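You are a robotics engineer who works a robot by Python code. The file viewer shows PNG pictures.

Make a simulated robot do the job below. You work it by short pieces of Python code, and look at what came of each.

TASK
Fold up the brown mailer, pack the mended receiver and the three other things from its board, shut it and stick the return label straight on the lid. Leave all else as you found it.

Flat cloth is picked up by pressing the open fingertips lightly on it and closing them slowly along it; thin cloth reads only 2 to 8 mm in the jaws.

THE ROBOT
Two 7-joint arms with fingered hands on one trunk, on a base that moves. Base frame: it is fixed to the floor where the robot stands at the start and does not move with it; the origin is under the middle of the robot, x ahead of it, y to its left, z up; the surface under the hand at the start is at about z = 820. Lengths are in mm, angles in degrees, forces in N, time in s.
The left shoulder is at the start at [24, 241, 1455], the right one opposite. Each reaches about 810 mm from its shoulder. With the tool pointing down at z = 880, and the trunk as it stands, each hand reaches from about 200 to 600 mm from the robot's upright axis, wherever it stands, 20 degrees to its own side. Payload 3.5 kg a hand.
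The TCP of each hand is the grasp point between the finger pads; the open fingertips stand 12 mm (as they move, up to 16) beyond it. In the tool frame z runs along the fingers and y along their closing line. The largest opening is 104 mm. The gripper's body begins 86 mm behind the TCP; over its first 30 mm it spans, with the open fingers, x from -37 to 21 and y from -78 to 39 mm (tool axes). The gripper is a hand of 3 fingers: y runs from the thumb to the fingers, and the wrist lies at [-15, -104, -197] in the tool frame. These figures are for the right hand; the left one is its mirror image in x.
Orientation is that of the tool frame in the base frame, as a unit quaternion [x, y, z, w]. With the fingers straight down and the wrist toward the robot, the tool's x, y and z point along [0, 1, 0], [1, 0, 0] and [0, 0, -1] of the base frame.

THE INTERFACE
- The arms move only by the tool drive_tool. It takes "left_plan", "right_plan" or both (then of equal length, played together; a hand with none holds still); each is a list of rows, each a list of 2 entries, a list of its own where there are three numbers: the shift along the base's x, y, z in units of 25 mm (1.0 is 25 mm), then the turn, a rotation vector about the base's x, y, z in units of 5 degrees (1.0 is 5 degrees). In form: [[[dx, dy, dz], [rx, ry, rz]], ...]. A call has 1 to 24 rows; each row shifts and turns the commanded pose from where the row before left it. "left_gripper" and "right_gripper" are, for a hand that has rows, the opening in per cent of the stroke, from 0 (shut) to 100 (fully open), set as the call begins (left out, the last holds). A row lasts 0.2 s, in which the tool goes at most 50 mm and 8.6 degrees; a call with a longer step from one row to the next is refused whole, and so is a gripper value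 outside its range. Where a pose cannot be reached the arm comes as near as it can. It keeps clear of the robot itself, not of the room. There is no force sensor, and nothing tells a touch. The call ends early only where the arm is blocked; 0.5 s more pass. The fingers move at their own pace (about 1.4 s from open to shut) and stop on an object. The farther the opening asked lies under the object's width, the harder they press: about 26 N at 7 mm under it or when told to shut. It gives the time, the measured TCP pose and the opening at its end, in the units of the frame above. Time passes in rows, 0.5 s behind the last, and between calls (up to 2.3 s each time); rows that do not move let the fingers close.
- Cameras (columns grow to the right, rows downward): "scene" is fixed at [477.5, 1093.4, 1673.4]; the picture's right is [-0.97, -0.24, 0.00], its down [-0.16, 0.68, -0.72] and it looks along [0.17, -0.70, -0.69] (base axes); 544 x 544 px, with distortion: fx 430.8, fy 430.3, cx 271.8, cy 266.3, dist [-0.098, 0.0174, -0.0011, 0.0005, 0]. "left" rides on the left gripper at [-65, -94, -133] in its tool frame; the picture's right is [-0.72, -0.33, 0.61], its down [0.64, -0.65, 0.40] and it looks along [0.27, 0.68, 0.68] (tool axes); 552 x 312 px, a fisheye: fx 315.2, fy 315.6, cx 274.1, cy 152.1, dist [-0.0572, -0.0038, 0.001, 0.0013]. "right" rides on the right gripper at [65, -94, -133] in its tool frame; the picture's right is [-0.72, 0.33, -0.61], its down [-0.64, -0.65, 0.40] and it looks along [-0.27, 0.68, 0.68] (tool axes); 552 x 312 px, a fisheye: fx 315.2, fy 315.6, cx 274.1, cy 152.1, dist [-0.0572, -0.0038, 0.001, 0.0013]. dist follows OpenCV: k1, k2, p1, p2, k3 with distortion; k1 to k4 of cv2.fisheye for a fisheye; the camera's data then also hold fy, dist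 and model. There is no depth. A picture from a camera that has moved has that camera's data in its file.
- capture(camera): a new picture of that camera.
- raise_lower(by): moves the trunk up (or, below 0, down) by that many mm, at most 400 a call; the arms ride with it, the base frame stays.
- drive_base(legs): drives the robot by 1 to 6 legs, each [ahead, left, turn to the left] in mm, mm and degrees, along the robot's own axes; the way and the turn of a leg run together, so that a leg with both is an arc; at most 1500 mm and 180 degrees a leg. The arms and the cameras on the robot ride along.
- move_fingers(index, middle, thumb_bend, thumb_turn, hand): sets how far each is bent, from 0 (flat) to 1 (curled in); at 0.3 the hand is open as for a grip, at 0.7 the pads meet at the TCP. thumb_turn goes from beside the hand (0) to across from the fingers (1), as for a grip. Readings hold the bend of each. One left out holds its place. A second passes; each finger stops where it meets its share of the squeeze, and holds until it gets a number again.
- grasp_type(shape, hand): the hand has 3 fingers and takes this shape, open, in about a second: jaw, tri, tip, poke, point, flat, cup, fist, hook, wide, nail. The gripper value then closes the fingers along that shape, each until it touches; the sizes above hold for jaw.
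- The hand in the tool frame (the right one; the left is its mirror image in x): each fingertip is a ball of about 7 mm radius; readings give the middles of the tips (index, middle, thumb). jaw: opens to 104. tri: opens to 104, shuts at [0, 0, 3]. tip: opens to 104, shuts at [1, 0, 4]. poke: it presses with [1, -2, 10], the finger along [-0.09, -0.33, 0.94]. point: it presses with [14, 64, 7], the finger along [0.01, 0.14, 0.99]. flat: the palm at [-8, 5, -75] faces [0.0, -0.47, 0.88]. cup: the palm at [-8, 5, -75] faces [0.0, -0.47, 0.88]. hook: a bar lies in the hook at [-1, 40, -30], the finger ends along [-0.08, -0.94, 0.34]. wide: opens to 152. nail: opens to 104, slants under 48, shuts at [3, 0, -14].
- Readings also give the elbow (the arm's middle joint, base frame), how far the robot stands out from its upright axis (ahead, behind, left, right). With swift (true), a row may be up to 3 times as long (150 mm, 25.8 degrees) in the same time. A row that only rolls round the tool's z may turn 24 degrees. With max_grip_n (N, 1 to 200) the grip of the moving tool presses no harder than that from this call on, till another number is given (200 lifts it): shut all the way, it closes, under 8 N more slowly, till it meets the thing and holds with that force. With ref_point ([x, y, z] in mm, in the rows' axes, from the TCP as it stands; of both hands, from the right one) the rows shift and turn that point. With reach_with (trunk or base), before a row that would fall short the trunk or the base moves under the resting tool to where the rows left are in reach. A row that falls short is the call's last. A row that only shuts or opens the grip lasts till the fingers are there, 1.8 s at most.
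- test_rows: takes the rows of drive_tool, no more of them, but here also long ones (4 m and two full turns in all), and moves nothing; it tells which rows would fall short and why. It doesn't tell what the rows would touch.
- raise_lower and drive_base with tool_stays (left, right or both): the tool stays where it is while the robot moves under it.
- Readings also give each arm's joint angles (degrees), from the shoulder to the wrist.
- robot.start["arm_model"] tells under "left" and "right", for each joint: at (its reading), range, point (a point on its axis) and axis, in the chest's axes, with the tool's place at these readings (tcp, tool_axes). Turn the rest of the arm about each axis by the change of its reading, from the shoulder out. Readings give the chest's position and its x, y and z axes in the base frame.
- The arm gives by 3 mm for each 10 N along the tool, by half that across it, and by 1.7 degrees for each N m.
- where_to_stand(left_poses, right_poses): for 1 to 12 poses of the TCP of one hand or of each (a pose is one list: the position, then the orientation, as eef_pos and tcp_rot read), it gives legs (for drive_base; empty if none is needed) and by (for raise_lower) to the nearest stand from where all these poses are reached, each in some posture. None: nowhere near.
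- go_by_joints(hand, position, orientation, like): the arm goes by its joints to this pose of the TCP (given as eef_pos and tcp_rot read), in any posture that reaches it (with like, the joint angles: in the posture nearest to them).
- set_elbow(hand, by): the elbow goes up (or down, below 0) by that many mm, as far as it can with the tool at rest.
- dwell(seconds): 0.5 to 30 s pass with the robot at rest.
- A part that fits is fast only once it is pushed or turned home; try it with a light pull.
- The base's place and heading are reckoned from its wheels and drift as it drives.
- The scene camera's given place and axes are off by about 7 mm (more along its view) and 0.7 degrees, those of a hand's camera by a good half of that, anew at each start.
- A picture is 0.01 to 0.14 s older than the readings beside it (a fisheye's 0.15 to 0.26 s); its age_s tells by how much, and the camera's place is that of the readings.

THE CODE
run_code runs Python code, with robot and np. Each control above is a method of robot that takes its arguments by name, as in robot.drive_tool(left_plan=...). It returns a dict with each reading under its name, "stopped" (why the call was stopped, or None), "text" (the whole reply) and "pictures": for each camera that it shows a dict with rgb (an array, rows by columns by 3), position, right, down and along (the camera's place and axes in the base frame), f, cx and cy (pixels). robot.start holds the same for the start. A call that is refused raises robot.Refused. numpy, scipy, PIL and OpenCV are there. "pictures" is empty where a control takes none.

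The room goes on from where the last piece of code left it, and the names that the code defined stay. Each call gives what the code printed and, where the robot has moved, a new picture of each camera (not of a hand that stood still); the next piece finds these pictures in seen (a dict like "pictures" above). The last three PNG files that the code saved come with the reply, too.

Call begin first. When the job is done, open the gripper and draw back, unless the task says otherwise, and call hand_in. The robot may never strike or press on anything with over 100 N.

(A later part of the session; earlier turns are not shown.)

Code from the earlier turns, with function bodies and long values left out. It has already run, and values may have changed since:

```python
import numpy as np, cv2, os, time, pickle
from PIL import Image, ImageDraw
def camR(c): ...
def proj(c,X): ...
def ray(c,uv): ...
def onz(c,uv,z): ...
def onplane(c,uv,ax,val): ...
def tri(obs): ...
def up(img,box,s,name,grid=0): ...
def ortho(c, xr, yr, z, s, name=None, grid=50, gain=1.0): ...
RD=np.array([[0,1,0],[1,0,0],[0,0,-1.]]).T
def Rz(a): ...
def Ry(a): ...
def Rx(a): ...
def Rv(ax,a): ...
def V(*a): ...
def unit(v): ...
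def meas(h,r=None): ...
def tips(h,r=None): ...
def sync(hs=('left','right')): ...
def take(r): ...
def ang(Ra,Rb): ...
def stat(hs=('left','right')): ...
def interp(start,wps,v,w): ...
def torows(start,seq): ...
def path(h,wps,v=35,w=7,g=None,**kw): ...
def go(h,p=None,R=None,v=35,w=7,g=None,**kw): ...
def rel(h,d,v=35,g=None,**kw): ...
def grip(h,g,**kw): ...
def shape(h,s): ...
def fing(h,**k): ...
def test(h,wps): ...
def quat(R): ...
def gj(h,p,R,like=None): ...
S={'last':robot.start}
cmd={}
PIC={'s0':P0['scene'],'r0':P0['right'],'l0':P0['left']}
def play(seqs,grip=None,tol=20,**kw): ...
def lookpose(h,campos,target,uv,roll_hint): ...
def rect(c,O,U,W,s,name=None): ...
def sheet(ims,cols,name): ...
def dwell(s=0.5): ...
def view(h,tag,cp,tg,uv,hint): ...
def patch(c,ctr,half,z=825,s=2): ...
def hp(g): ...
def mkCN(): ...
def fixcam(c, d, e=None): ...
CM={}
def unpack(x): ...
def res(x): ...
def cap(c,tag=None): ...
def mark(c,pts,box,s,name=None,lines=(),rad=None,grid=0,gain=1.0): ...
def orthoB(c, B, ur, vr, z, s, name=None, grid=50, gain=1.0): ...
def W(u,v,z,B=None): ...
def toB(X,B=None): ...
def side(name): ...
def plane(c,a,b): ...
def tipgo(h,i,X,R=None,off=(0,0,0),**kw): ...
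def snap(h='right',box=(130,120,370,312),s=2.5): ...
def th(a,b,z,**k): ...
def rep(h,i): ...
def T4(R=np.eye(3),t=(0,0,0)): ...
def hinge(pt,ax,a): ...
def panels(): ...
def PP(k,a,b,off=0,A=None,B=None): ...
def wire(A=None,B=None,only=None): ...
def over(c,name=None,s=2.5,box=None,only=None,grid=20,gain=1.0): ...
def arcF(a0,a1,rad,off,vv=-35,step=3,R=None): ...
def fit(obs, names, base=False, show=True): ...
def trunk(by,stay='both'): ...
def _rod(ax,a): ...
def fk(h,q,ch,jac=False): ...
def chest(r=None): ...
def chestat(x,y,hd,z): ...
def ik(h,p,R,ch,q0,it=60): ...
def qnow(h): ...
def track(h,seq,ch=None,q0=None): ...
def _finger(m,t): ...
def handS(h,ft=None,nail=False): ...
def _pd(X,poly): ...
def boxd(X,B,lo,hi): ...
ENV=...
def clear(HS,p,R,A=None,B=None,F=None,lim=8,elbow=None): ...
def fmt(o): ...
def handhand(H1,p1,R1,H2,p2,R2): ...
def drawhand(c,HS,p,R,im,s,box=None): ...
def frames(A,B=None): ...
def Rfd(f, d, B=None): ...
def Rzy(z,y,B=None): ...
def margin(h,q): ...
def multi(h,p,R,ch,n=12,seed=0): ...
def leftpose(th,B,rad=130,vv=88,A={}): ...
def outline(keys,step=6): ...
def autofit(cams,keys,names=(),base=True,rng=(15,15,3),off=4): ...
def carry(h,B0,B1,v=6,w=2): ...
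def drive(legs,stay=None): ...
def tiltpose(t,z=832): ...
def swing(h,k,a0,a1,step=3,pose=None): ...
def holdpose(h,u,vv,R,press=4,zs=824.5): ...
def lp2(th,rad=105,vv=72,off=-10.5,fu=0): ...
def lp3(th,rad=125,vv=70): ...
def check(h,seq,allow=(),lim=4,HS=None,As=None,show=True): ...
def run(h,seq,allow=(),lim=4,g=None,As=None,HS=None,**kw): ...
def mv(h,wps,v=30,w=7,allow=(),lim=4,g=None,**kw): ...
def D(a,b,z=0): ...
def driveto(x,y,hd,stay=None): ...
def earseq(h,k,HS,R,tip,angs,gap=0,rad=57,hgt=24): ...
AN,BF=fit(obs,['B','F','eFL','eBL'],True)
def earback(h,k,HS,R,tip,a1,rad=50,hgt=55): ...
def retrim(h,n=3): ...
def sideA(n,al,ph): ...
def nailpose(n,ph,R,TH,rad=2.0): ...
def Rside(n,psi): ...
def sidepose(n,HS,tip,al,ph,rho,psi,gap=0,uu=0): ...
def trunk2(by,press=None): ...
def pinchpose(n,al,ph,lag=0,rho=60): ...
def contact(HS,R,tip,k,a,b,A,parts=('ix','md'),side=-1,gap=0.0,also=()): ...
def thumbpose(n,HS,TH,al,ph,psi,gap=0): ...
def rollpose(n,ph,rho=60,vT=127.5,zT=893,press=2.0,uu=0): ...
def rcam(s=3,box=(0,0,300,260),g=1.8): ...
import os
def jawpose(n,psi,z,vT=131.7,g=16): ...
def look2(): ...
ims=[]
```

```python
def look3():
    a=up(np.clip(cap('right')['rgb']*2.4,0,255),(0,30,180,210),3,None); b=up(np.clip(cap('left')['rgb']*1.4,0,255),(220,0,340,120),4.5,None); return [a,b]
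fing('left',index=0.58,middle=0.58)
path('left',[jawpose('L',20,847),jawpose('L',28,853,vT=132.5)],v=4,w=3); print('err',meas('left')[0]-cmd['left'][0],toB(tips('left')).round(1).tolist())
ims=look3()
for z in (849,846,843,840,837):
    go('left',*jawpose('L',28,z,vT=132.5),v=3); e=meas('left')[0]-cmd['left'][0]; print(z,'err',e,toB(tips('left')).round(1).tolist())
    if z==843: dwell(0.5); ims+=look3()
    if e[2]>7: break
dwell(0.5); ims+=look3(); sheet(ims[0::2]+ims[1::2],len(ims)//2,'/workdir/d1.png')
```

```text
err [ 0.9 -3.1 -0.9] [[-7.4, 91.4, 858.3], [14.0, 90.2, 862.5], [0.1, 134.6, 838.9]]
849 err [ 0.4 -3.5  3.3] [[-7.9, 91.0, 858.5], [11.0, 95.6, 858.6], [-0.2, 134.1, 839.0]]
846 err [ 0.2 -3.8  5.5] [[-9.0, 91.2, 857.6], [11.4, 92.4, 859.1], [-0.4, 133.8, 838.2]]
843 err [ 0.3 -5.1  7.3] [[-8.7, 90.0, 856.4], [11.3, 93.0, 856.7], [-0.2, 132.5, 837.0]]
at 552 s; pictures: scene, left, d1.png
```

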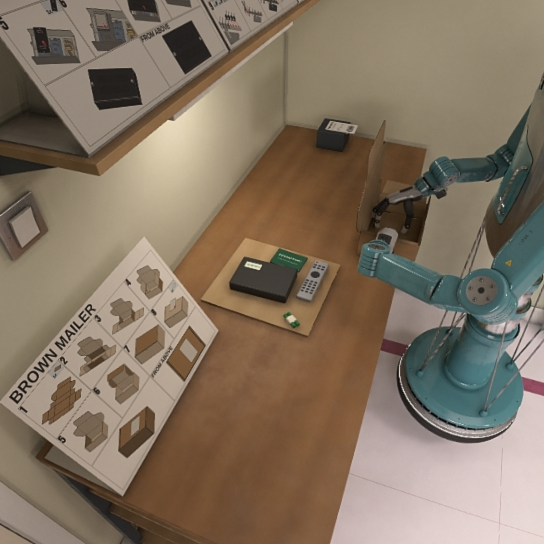

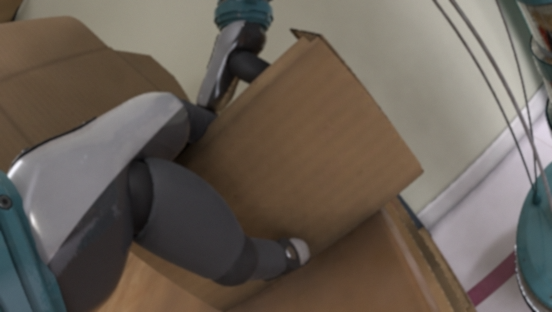

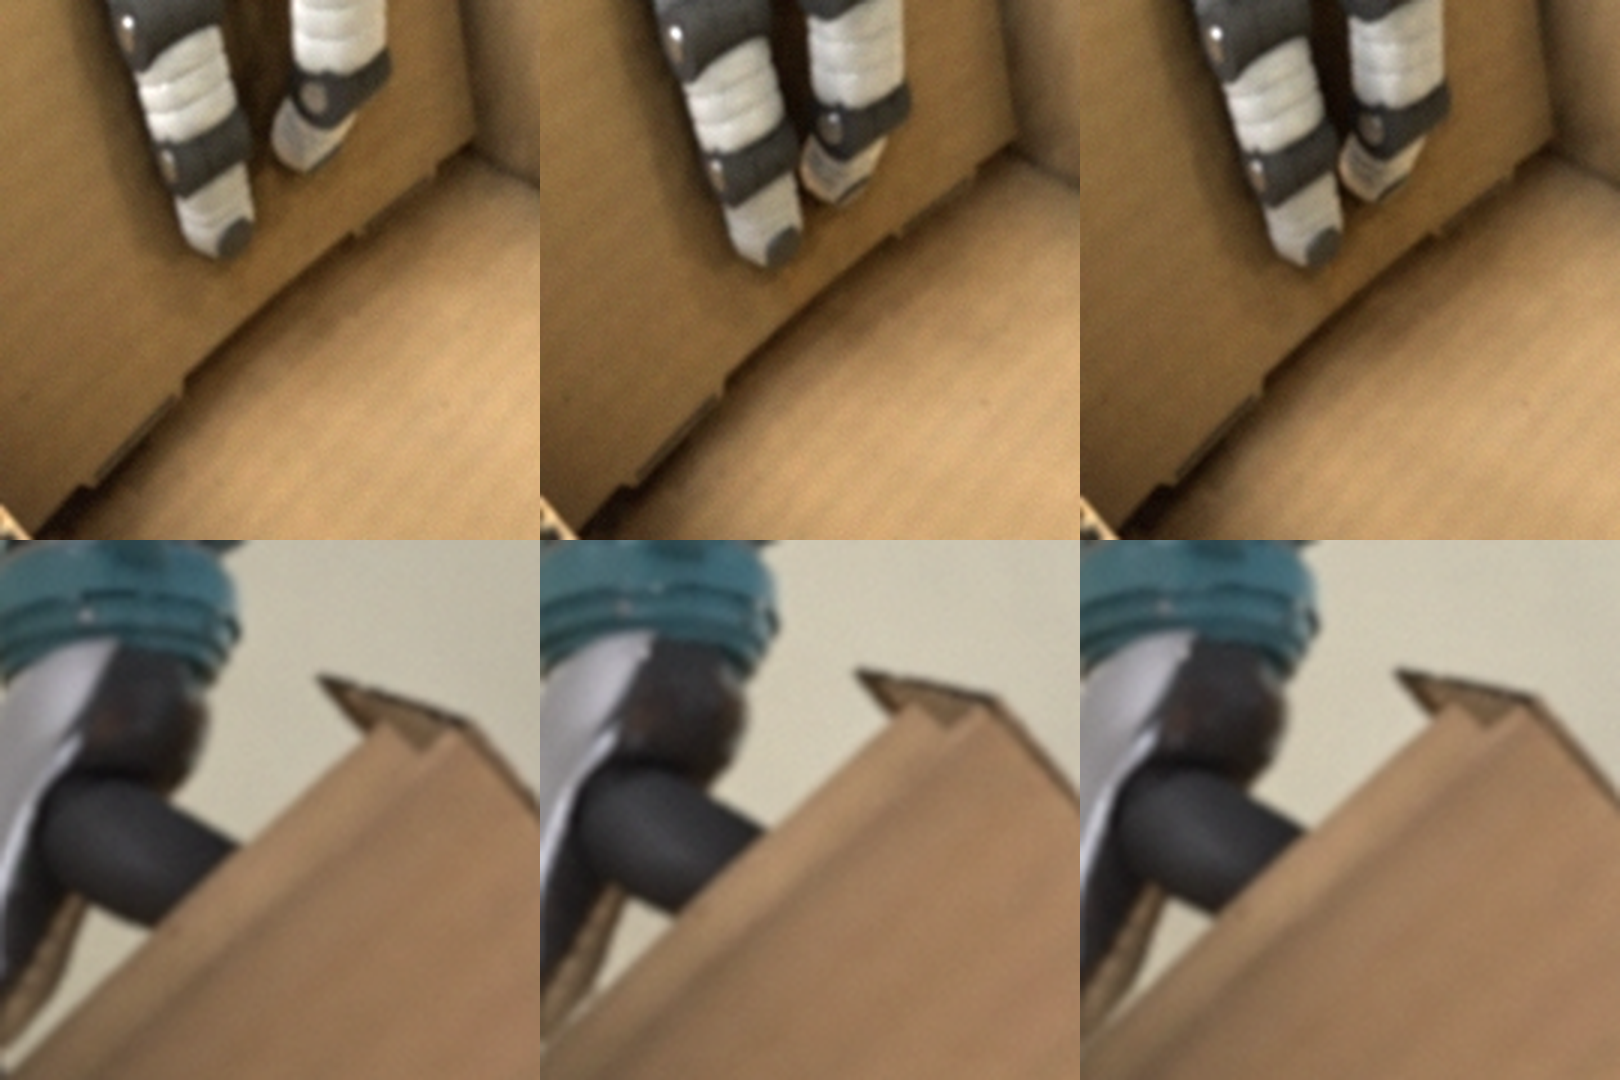

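```python
path('left',[jawpose('L',28,856,vT=132.5),jawpose('L',10,852,vT=131.5)],v=4,w=3); stat('left'); print(toB(tips('left')).round(1).tolist())
mv('right',[(cmd['right'][0]+V(0,0,20),None),(W(0,-60,900),None)],allow=('base',),lim=2); stat('right')
print(CM['right'][0], CM['right'][1])
# search close top views of the right flap
HR=handS('right')
def campose(h,cp,tg,uv,hint): return lookpose(h,np.asarray(cp,float),tg,uv,hint)
for yaw in (-60,-30,0,30):
  for hz in (170,200):
    p,R=campose('right',W(-10,-235,824+hz),W(0,-235,824),(170,150),Rz(BF[2]+yaw)@Ry(35)@RD)
    q,e,P=ik('right',p,R,chest(),qnow('right'))
    print(yaw,hz,toB(p),'e %.0f m %.0f'%(e,margin('right',q)),fmt(clear(HR,p,R,lim=15,elbow=P[3])))
```

```text
left p [382.3 152.7 852.4] err [-0.2 -0.1  0.4] a 0.1 w 23.8 fingers q [42, 44, -64, 95, 95, -51, -64] elb [236, 488, 1096]
[[-12.3, 99.5, 848.8], [11.2, 92.3, 852.6], [-1.4, 137.2, 845.0]]
right ik 0 margin 19 hands (92, 'ix3', 'md2') | md1/B:7 md2/B:7 md3/B:10
right p [353.7 -23.  893.2] err [-4.2 -0.9 -6.8] a 0.4 w 71.4 jaw q [6, 23, -37, 125, 6, -69, 51] elb [23, -262, 993]
[  64.6  -95.  -133.1] [[-0.7  0.3 -0.6]
 [-0.6 -0.7  0.4]
 [-0.3  0.7  0.7]]
-60 170 [ -50.3 -271.   828.5] e 0 m 15 md2/table:-8 ix2/table:-8 ix3/table:-8 md3/table:-8 md1/table:-1 ix2/iR:0 ix1/table:2 ix3/iR:3 md2/iR:8
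-60 200 [ -51.7 -271.   858.9] e 0 m 8 md3/iR:2 ix3/iR:3 md3/table:4 ix3/table:5 md2/table:11 ix2/iR:11 md2/iR:13 ix2/table:13
-30 170 [ -25.6 -291.2  830. ] e 0 m 23 ix2/table:-8 md2/table:-8 ix3/table:-8 md3/table:-8 ix2/iR:-3 ix3/iR:1 md1/table:2 ix1/table:5 ix1/iR:6
-30 200 [ -27.1 -291.2  860.1] e 0 m 17 ix3/iR:4 md3/table:6 ix3/table:7 md3/iR:10 ix2/iR:13 md2/table:13
0 170 [   5.8 -296.2  831.8] e 0 m 29 ix2/iR:-9 md2/table:-8 ix2/table:-8 ix3/table:-8 md3/table:-8 md2/iR:-5 ix3/iR:-3 md3/iR:-2 md1/iR:3
0 200 [   4.4 -296.2  861.7] e 0 m 24 md3/iR:6 ix3/iR:6 md3/table:8 ix3/table:9 md2/iR:13 ix2/iR:15
30 170 [  35.6 -284.9  833.6] e 0 m 32 ix2/table:-8 md2/table:-8 ix3/table:-8 md3/table:-8 ix2/iR:-7 ix3/iR:-4 md3/iR:2 md2/iR:3 md1/table:7
30 200 [  34.2 -284.9  863.2] e 0 m 27 ix3/iR:7 md3/iR:7 ix3/table:10 md3/table:10
at 556 s; pictures: scene, right, left
```

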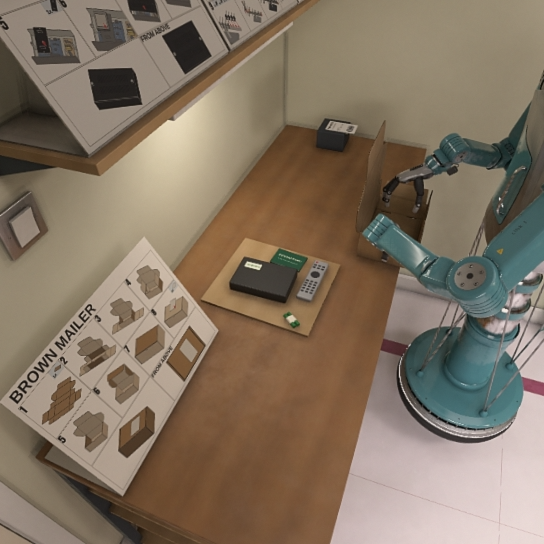

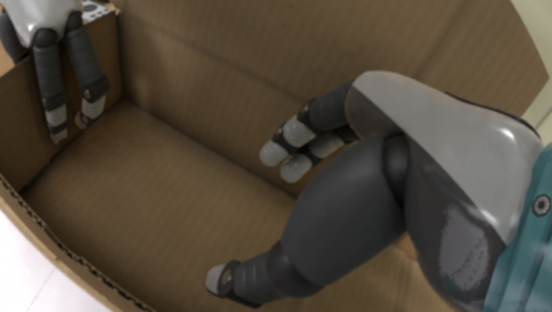

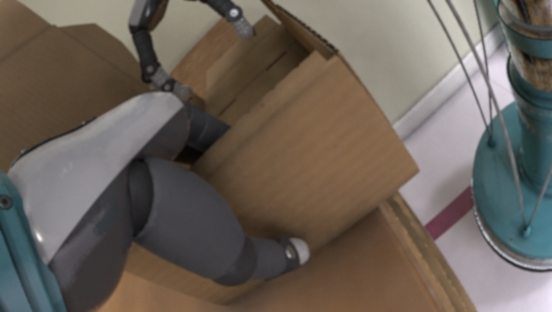

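```python
sync('right'); shape('right','fist'); HR=handS('right')
print(S['last']['right_fingertips'])
res=[]
for yaw in (-60,-30,0,30):
    p,R=campose('right',W(0,-270,824+165),W(0,-270,824),(130,150),Rz(BF[2]+yaw)@Ry(15)@RD)
    q,e,P=ik('right',p,R,chest(),qnow('right'))
    print(yaw,toB(p),'e %.0f m %.0f'%(e,margin('right',q)),fmt(clear(HR,p,R,lim=20,elbow=P[3])))
p,R=campose('right',W(0,-270,824+165),W(0,-270,824),(130,150),Rz(BF[2]+30)@Ry(15)@RD)
mv('right',[(W(0,-150,930),None),(p+V(0,0,70),R),(p,R)],lim=3); dwell(0.6); c=cap('right','tabR'); stat('right')
orthoB(c,BF,(-100,100),(-330,-100),824,6,'/workdir/e1.png',grid=20,gain=1.2)
```

```text
[[4.4, -6.2, -54.3], [-9.8, -6.4, -55.3], [20.4, 20.9, -19.5]]
-60 [ -56.4 -326.2  834.2] e 0 m 8 th3/table:11
-30 [ -20.8 -346.9  834.2] e 0 m 20 th3/table:11
0 [  20.5 -347.   834.2] e 0 m 30 th3/table:11 th3/iR:17
30 [  56.2 -326.4  834.2] e 0 m 36 th3/iR:9 th3/table:11
right ik 0 margin 11 hands (139, 'th3', 'md1') | th3/iR:9 th3/table:11
right p [ 379.8 -293.6  832.9] err [ 3.4  0.1 -1.3] a 0.2 w 0.0 fist q [34, 43, -41, 88, 46, -79, -2] elb [113, -365, 1083]
at 562 s; pictures: scene, right, e1.png
```

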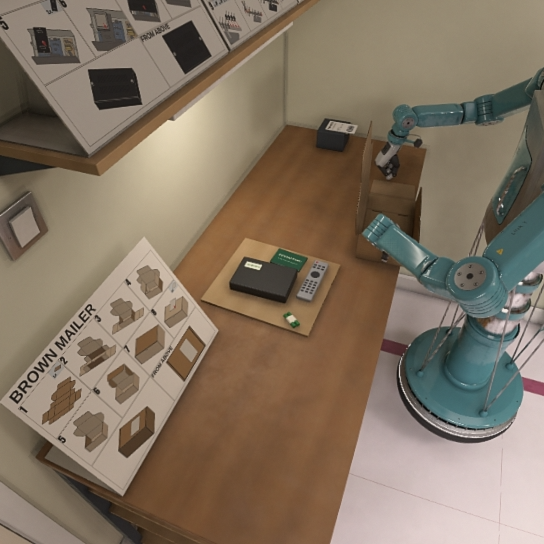

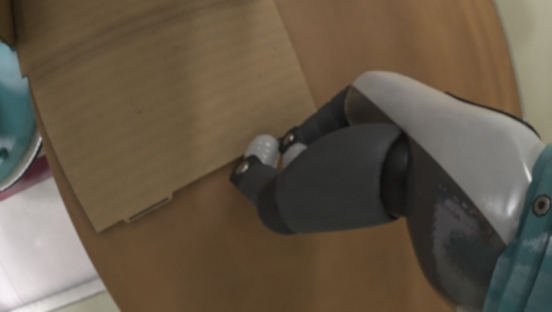

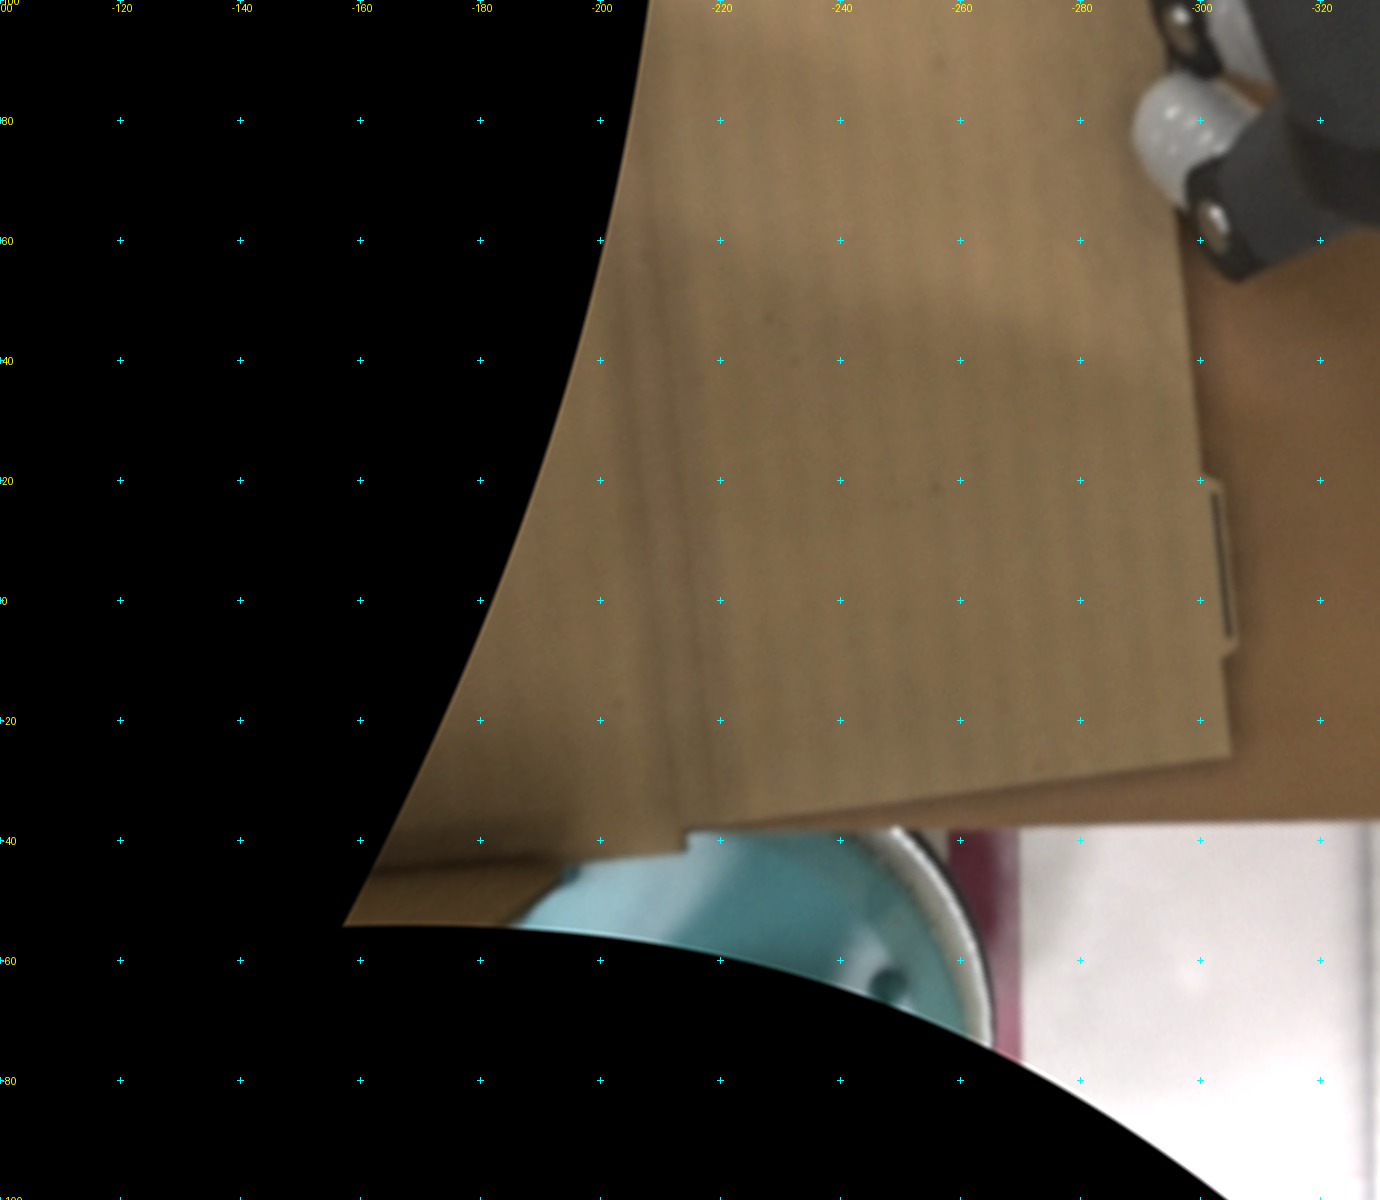

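```python
c=PIC['tabR']; cl=cap('left'); cs=cap('scene')
def P2(u,v): return proj(c,W(u,v,824))[0]
obs=[(c,P2(-26,-305),'iR',-74,-304),(c,P2(-42,-214.5),'oR',-81,-211),(c,P2(20.5,-300.3),'iR',-28,-304),(c,P2(-9.5,-303.5),'iR',-56,-304)]
A,B=fit(obs,[],base=True)
BF=B.copy()
over(cl,'/workdir/e2.png',2.5,gain=1.3); over(cs,'/workdir/e3.png',5,(300,90,480,290))
print(fmt(clear(handS('left'),*meas('left'),lim=12)))
print(fmt(clear(handS('right'),*meas('right'),lim=40,elbow=np.array(S['last']['right_elbow']))))
```

```text
{} [382.9  39.7  -2.1] res [0.7 1.7 1.7 2.3]
th3/oL:1 th3/eFL:2 th3/eBL:3 ix3/iL:9 th2/eBL:9 th2/oL:10 ix2/iL:10 ix1/iL:11 th2/eFL:11
th3/iR:8 th3/table:11 ix1/iR:20 ix2/iR:20 ix1/table:23 ix2/table:23 th2/iR:23 md1/table:24 md2/table:24
at 562 s; pictures: e2.png, e3.png
```

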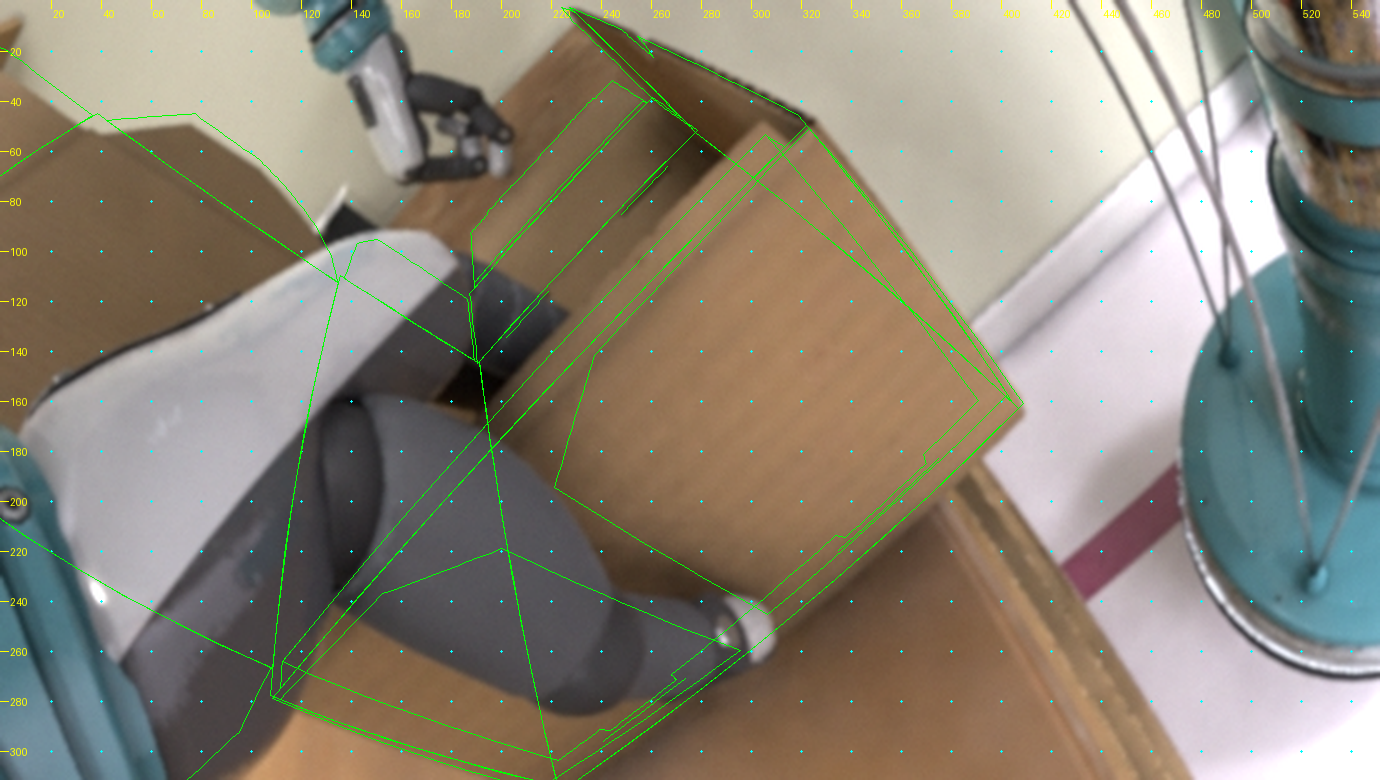

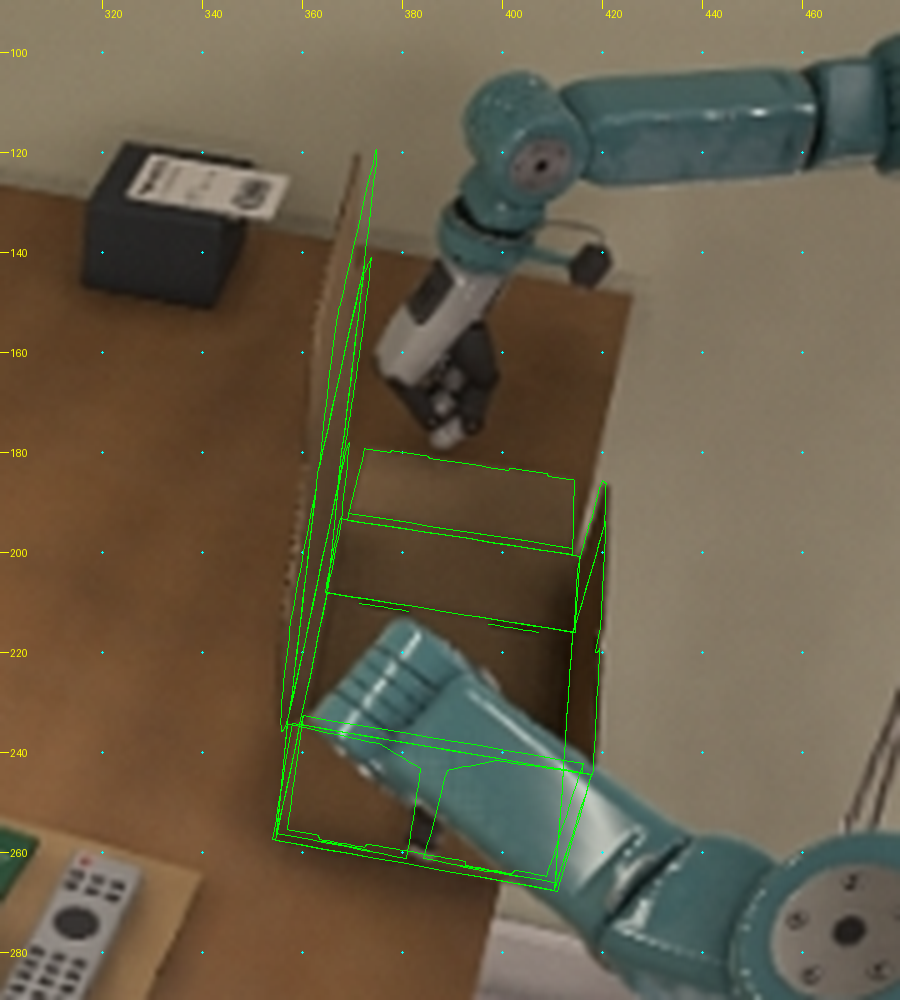

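```python
_handS0=handS if '_handS0' not in globals() else _handS0
def handS(h,ft=None,nail=False):
    N,C,r=_handS0(h,ft,nail); r=r.copy(); i=[k for k,n in enumerate(N) if n=='wrist']; r[i[-1]]=60
    return N,C,r
ENV['lid2']=(V(0,0,0),(5000,5000,0),(5001,5001,1)); ENV.pop('lid2')
AN['B']=86.0; AN['lid']=0.0
HR=handS('right'); out=[]
import itertools
for cu,cv,cz,uv,roll,pit in itertools.product((-45,-30),(-150,-110,-70),(850,865,880),((200,130),(260,100),(230,60),(160,130)),(-25,0,25),(0,)):
    hint=Rfd(V(0,1,-0.15),V(np.sin(np.radians(roll)),0,np.cos(np.radians(roll))))
    p,R=campose('right',W(cu,cv,cz),W(-20,115,826),uv,hint)
    o=clear(HR,p,R,lim=30); m=min(o.values()) if o else 30
    if m>5:
        q,e,P=ik('right',p,R,chest(),qnow('right')); o=clear(HR,p,R,lim=30,elbow=P[3]); m=min(o.values())
        if e<2 and m>5: out.append((round(np.degrees(np.arctan2(cz-826,115-cv))),cu,cv,cz,uv,roll,round(m),round(margin('right',q)),np.round(q).astype(int).tolist(),fmt(o)[:60]))
for o in sorted(out)[:25]: print(o)
```

```text
(8, -45, -150, 865, (160, 130), -25, 9, 42, [28, 19, -42, 69, 122, -59, -128], 'cam/eFR:9 cam/oR:16 cam/table:19 arm/eFR:26 cam/F:27 wrist/e')
(8, -45, -150, 865, (200, 130), -25, 10, 42, [31, 19, -46, 69, 117, -58, -124], 'cam/eFR:10 cam/oR:18 cam/table:20 wrist/dR:23 wrist/eBR:25 c')
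(8, -45, -150, 865, (230, 60), -25, 8, 47, [34, 24, -56, 73, 112, -41, -115], 'cam/eFR:8 th2/base:10 th3/base:11 th2/table:12 th3/table:13 ')
(8, -30, -150, 865, (160, 130), -25, 11, 39, [31, 16, -41, 62, 121, -64, -129], 'wrist/eBR:11 wrist/dR:13 cam/oR:17 cam/table:19 wrist/B:25 c')
(8, -30, -150, 865, (200, 130), -25, 5, 39, [33, 16, -45, 63, 115, -63, -125], 'wrist/dR:5 wrist/eBR:8 cam/oR:18 cam/table:20 arm/dR:21 wris')
(8, -30, -150, 865, (230, 60), -25, 9, 43, [35, 20, -53, 68, 111, -47, -117], 'th2/base:9 th3/base:10 wrist/dR:11 th2/table:12 th3/table:13')
(10, -45, -110, 865, (160, 130), -25, 9, 39, [30, 16, -47, 69, 121, -52, -127], 'cam/F:9 cam/eFR:9 arm/eFR:12 cam/base:17 cam/oR:17 cam/table')
(10, -45, -110, 865, (200, 130), -25, 10, 39, [32, 16, -51, 69, 115, -51, -122], 'cam/F:10 cam/eFR:10 arm/eFR:16 cam/base:18 cam/oR:18 wrist/d')
(10, -45, -110, 865, (230, 60), -25, 7, 43, [36, 20, -60, 73, 108, -35, -109], 'th2/base:7 th3/base:8 cam/F:8 cam/eFR:8 th2/table:9 th3/tabl')
(10, -30, -110, 865, (230, 60), -25, 6, 39, [37, 16, -57, 67, 107, -42, -113], 'th2/base:6 th3/base:7 th2/table:9 wrist/dR:9 th3/table:10 th')
(12, -45, -150, 880, (160, 130), -25, 10, 44, [29, 21, -44, 73, 119, -56, -123], 'cam/eFR:10 wrist/dR:27 cam/F:27')
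(12, -45, -150, 880, (160, 130), 0, 8, 37, [30, 14, -37, 59, 114, -63, -104], 'wrist/eBR:8 cam/eFR:9 wrist/dR:17 wrist/B:20 arm/eBR:24 wris')
(12, -45, -150, 880, (200, 130), -25, 10, 44, [32, 21, -48, 73, 113, -55, -118], 'cam/eFR:10 wrist/dR:20 cam/F:28')
(12, -45, -150, 880, (230, 60), -25, 9, 49, [35, 26, -58, 78, 106, -39, -107], 'cam/eFR:9 th2/base:18 th3/base:19 th2/table:20 th3/table:21 ')
(12, -45, -150, 880, (260, 100), -25, 10, 45, [35, 22, -54, 74, 101, -51, -107], 'th2/base:10 cam/eFR:10 th3/base:11 th2/table:12 th3/table:13')
(12, -45, -70, 865, (160, 130), -25, 9, 37, [33, 14, -55, 68, 123, -44, -127], 'cam/F:9 arm/eFR:9 cam/base:17 cam/table:20 arm/F:20 th3/iL:2')
(12, -45, -70, 865, (200, 130), -25, 10, 35, [35, 12, -57, 67, 114, -44, -119], 'cam/F:10 arm/eFR:16 th3/iL:18 cam/base:18 wrist/dR:20 wrist/')
(12, -30, -150, 880, (160, 130), -25, 8, 41, [32, 18, -43, 67, 118, -61, -124], 'wrist/dR:8 wrist/eBR:19 arm/dR:24 cam/eFR:25 wrist/lid:26 wr')
(12, -30, -150, 880, (230, 60), -25, 10, 45, [36, 22, -54, 72, 105, -46, -110], 'wrist/dR:10 th2/base:17 th3/base:18 th2/table:20 th3/table:2')
(13, -45, -110, 880, (160, 130), -25, 10, 41, [32, 18, -50, 73, 118, -48, -121], 'cam/F:10 cam/eFR:10 wrist/dR:23 arm/eFR:25')
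(13, -45, -110, 880, (200, 130), -25, 10, 41, [34, 18, -53, 73, 110, -49, -115], 'cam/F:10 cam/eFR:10 wrist/dR:19 arm/eFR:28 wrist/lid:29')
(13, -45, -110, 880, (230, 60), -25, 9, 44, [37, 21, -62, 77, 99, -35, -99], 'cam/F:9 cam/eFR:9 th2/base:13 th3/base:14 th2/table:16 th3/t')
(13, -45, -110, 880, (260, 100), -25, 5, 40, [36, 17, -58, 73, 96, -47, -101], 'th2/base:5 th3/base:6 th2/table:8 th3/table:9 cam/F:10 cam/e')
(13, -30, -110, 880, (230, 60), -25, 10, 41, [38, 18, -58, 71, 100, -41, -104], 'wrist/dR:10 th2/base:13 th3/base:14 th2/table:15 th3/table:1')
(16, -45, -70, 880, (160, 130), -25, 9, 38, [35, 15, -58, 72, 117, -40, -119], 'cam/F:9 th3/iL:20 arm/eFR:24 wrist/dR:25 wrist/lid:25 ix1/iL')
at 562 s; pictures: none, as the robot has not moved
```

```python
hint=Rfd(V(0,1,-0.15),V(np.sin(np.radians(-25)),0,np.cos(np.radians(-25))))
pL,RLo=campose('right',W(-40,-110,868),W(-20,115,826),(200,130),hint); print(toB(pL))
wp=[(cmd['right'][0]+V(0,0,70)+D(-25,0),None),(pL+D(-10,-290,70),RLo),(pL+D(0,-200,25),RLo),(pL+D(0,-100,5),RLo),(pL,RLo)]
seq=interp(cmd['right'],wp,30,7)
if check('right',seq,lim=6):
    play({'right':seq}); stat('right')
    fing('left',index=0.6,middle=0.6)
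    go('left',*jawpose('L',0,856,vT=133.5),v=5,w=3,g=22); print(toB(tips('left')).round(1).tolist())
    dwell(0.6); c=cap('right','low0'); up(np.clip(c['rgb']*2.0,0,255),(60,0,360,260),5,'/workdir/f1.png',grid=10)
```

```text
[ 29.5  48.8 852. ]
right ik 0 margin 26 hands (13, 'th3', 'md2') | arm/eFR:12
right p [413.8  88.3 851.4] err [-0.4  0.9 -0.6] a 0.4 w 0.0 fist q [28, 9, -37, 67, 100, -61, -118] elb [135, -207, 1011]
[[-5.4, 100.0, 851.3], [10.9, 99.5, 851.6], [0.8, 137.3, 852.3]]
at 573 s; pictures: scene, right, left, f1.png
```

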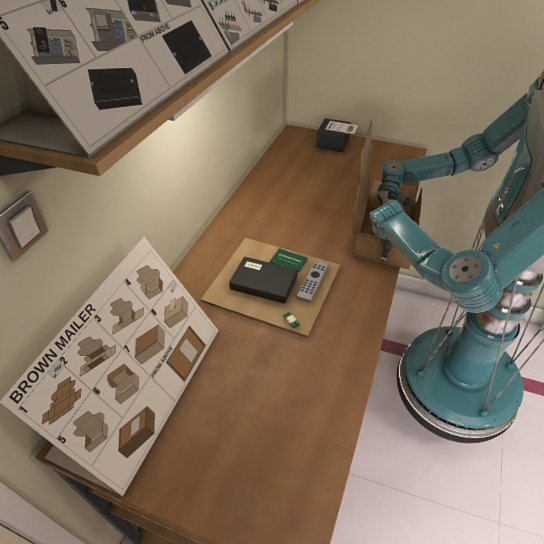

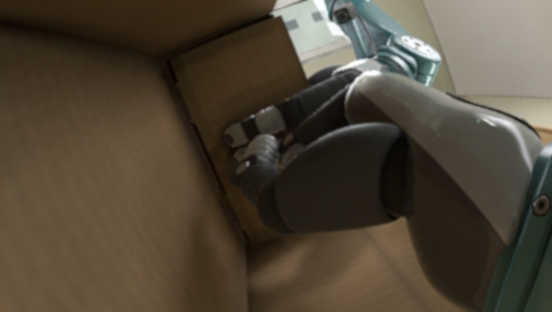

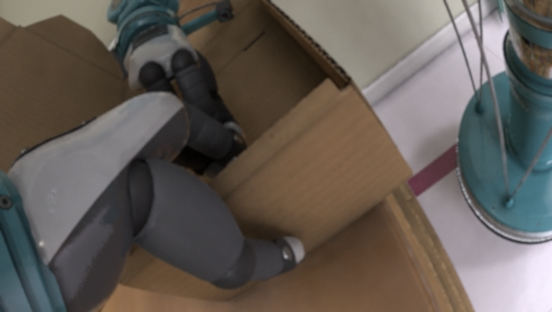

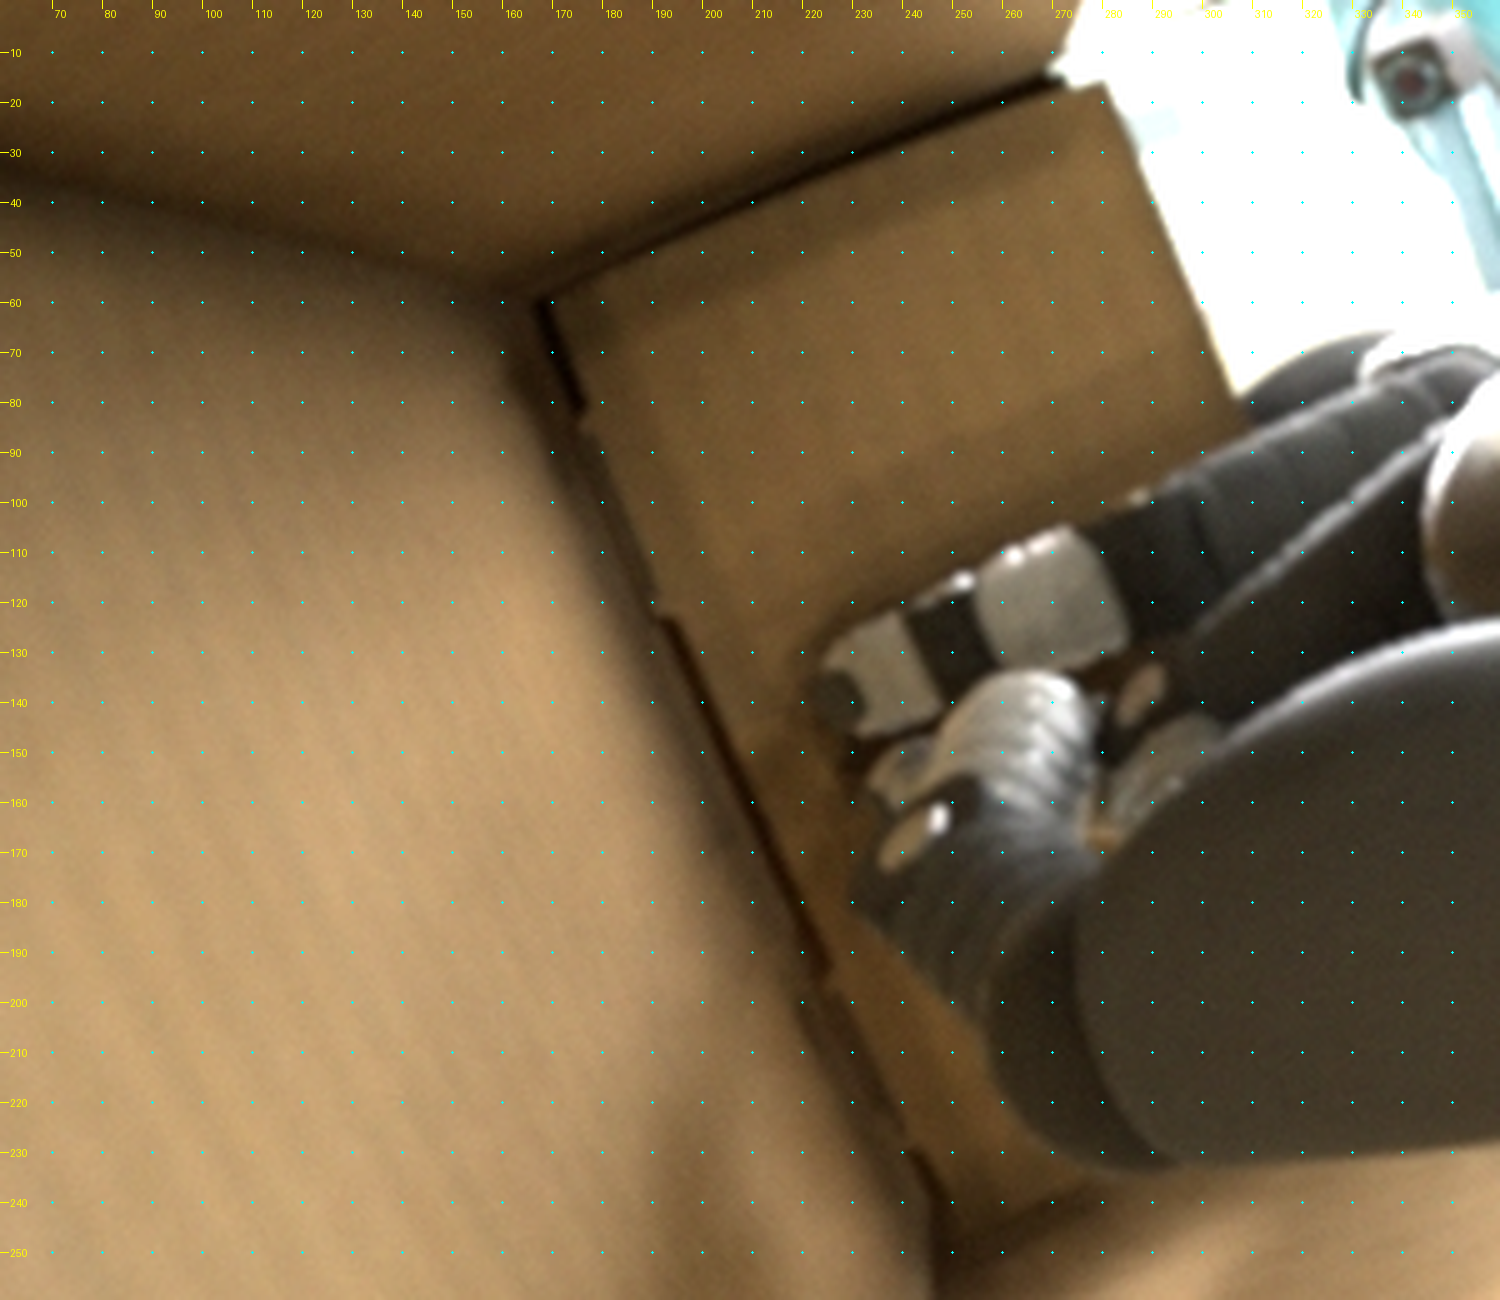

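```python
def wallrect(c,vv,s=10,g=3.0,ur=(-85,-5),zr=(816,840),sg=1):
    c2=dict(c); c2['rgb']=np.clip(c['rgb']*g,0,255)
    im=rect(c2,W(ur[0],vv,zr[1]),D(ur[1]-ur[0],0),V(0,0,zr[0]-zr[1]),s); d=ImageDraw.Draw(im)
    for z in (824,828): 
        y=(zr[1]-z)*s; d.line([0,y,25,y],fill=(0,255,0)); d.line([im.width-25,y,im.width,y],fill=(0,255,0)); d.line([im.width//2-5,y,im.width//2+5,y],fill=(0,255,0))
    return im
ims=[wallrect(PIC['low0'],105,ur=(-85,85))]
for g in (14,9,0):
    go('left',*jawpose('L',0,856,vT=133,g=max(g,6)),v=3,w=3,g=g); dwell(0.8); t=toB(tips('left')); print(g,t.round(1).tolist())
    c=cap('right','low_%d'%g); ims.append(wallrect(c,max(t[0,1],t[1,1])+7.5,ur=(-85,85)))
sheet(ims,1,'/workdir/f2.png')
```

```text
14 [[-4.9, 106.1, 852.8], [10.7, 105.1, 852.5], [0.5, 130.1, 853.2]]
9 [[-5.3, 111.1, 853.8], [11.2, 109.7, 854.1], [0.0, 131.0, 854.7]]
0 [[-11.5, 116.6, 852.7], [8.9, 112.6, 852.9], [-1.9, 132.1, 853.4]]
at 577 s; pictures: scene, left, f2.png
```

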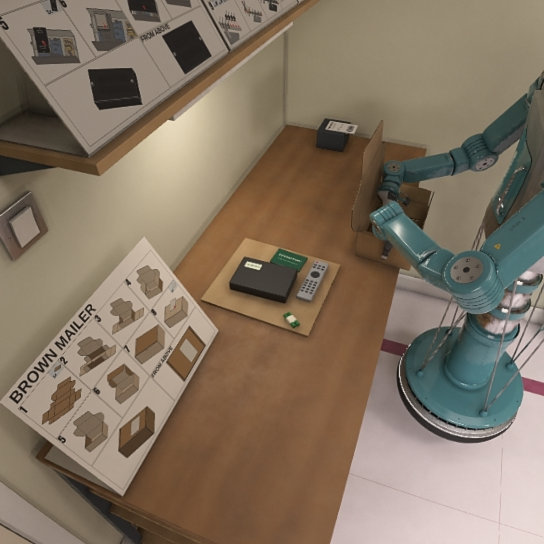

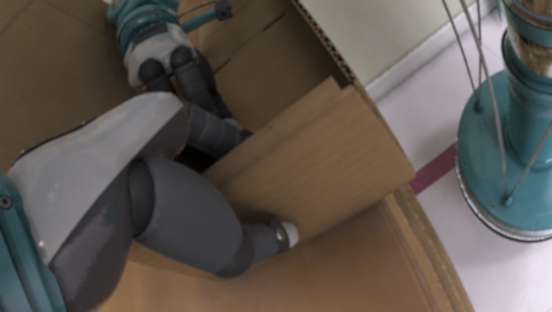

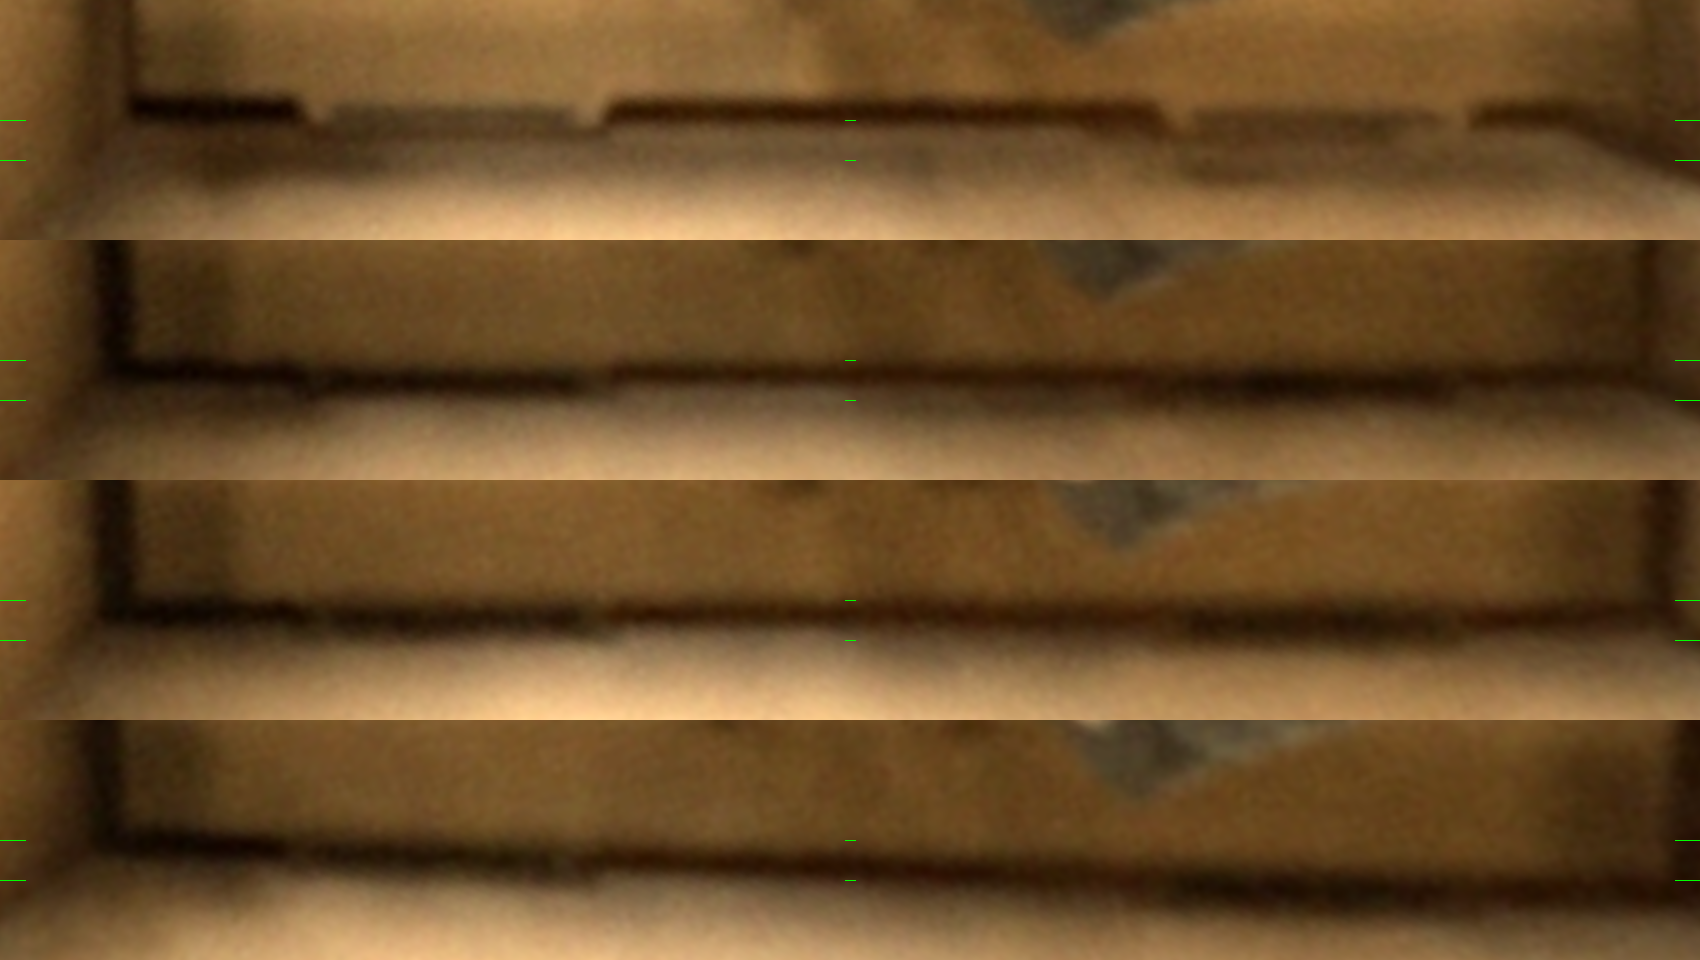

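```python
grip('left',26); dwell(0.8); print(toB(tips('left')).round(1).tolist())
c=cap('right','low_o'); cl=cap('left')
sheet([up(np.clip(c['rgb']*2.0,0,255),None,2.5,None,grid=20),up(np.clip(cl['rgb']*1.4,0,255),None,2.5,None,grid=20)],1,'/workdir/f3.png')
```

```text
[[-6.9, 102.9, 852.1], [10.2, 101.5, 852.5], [-1.1, 144.1, 852.6]]
at 580 s; pictures: scene, left, f3.png
```

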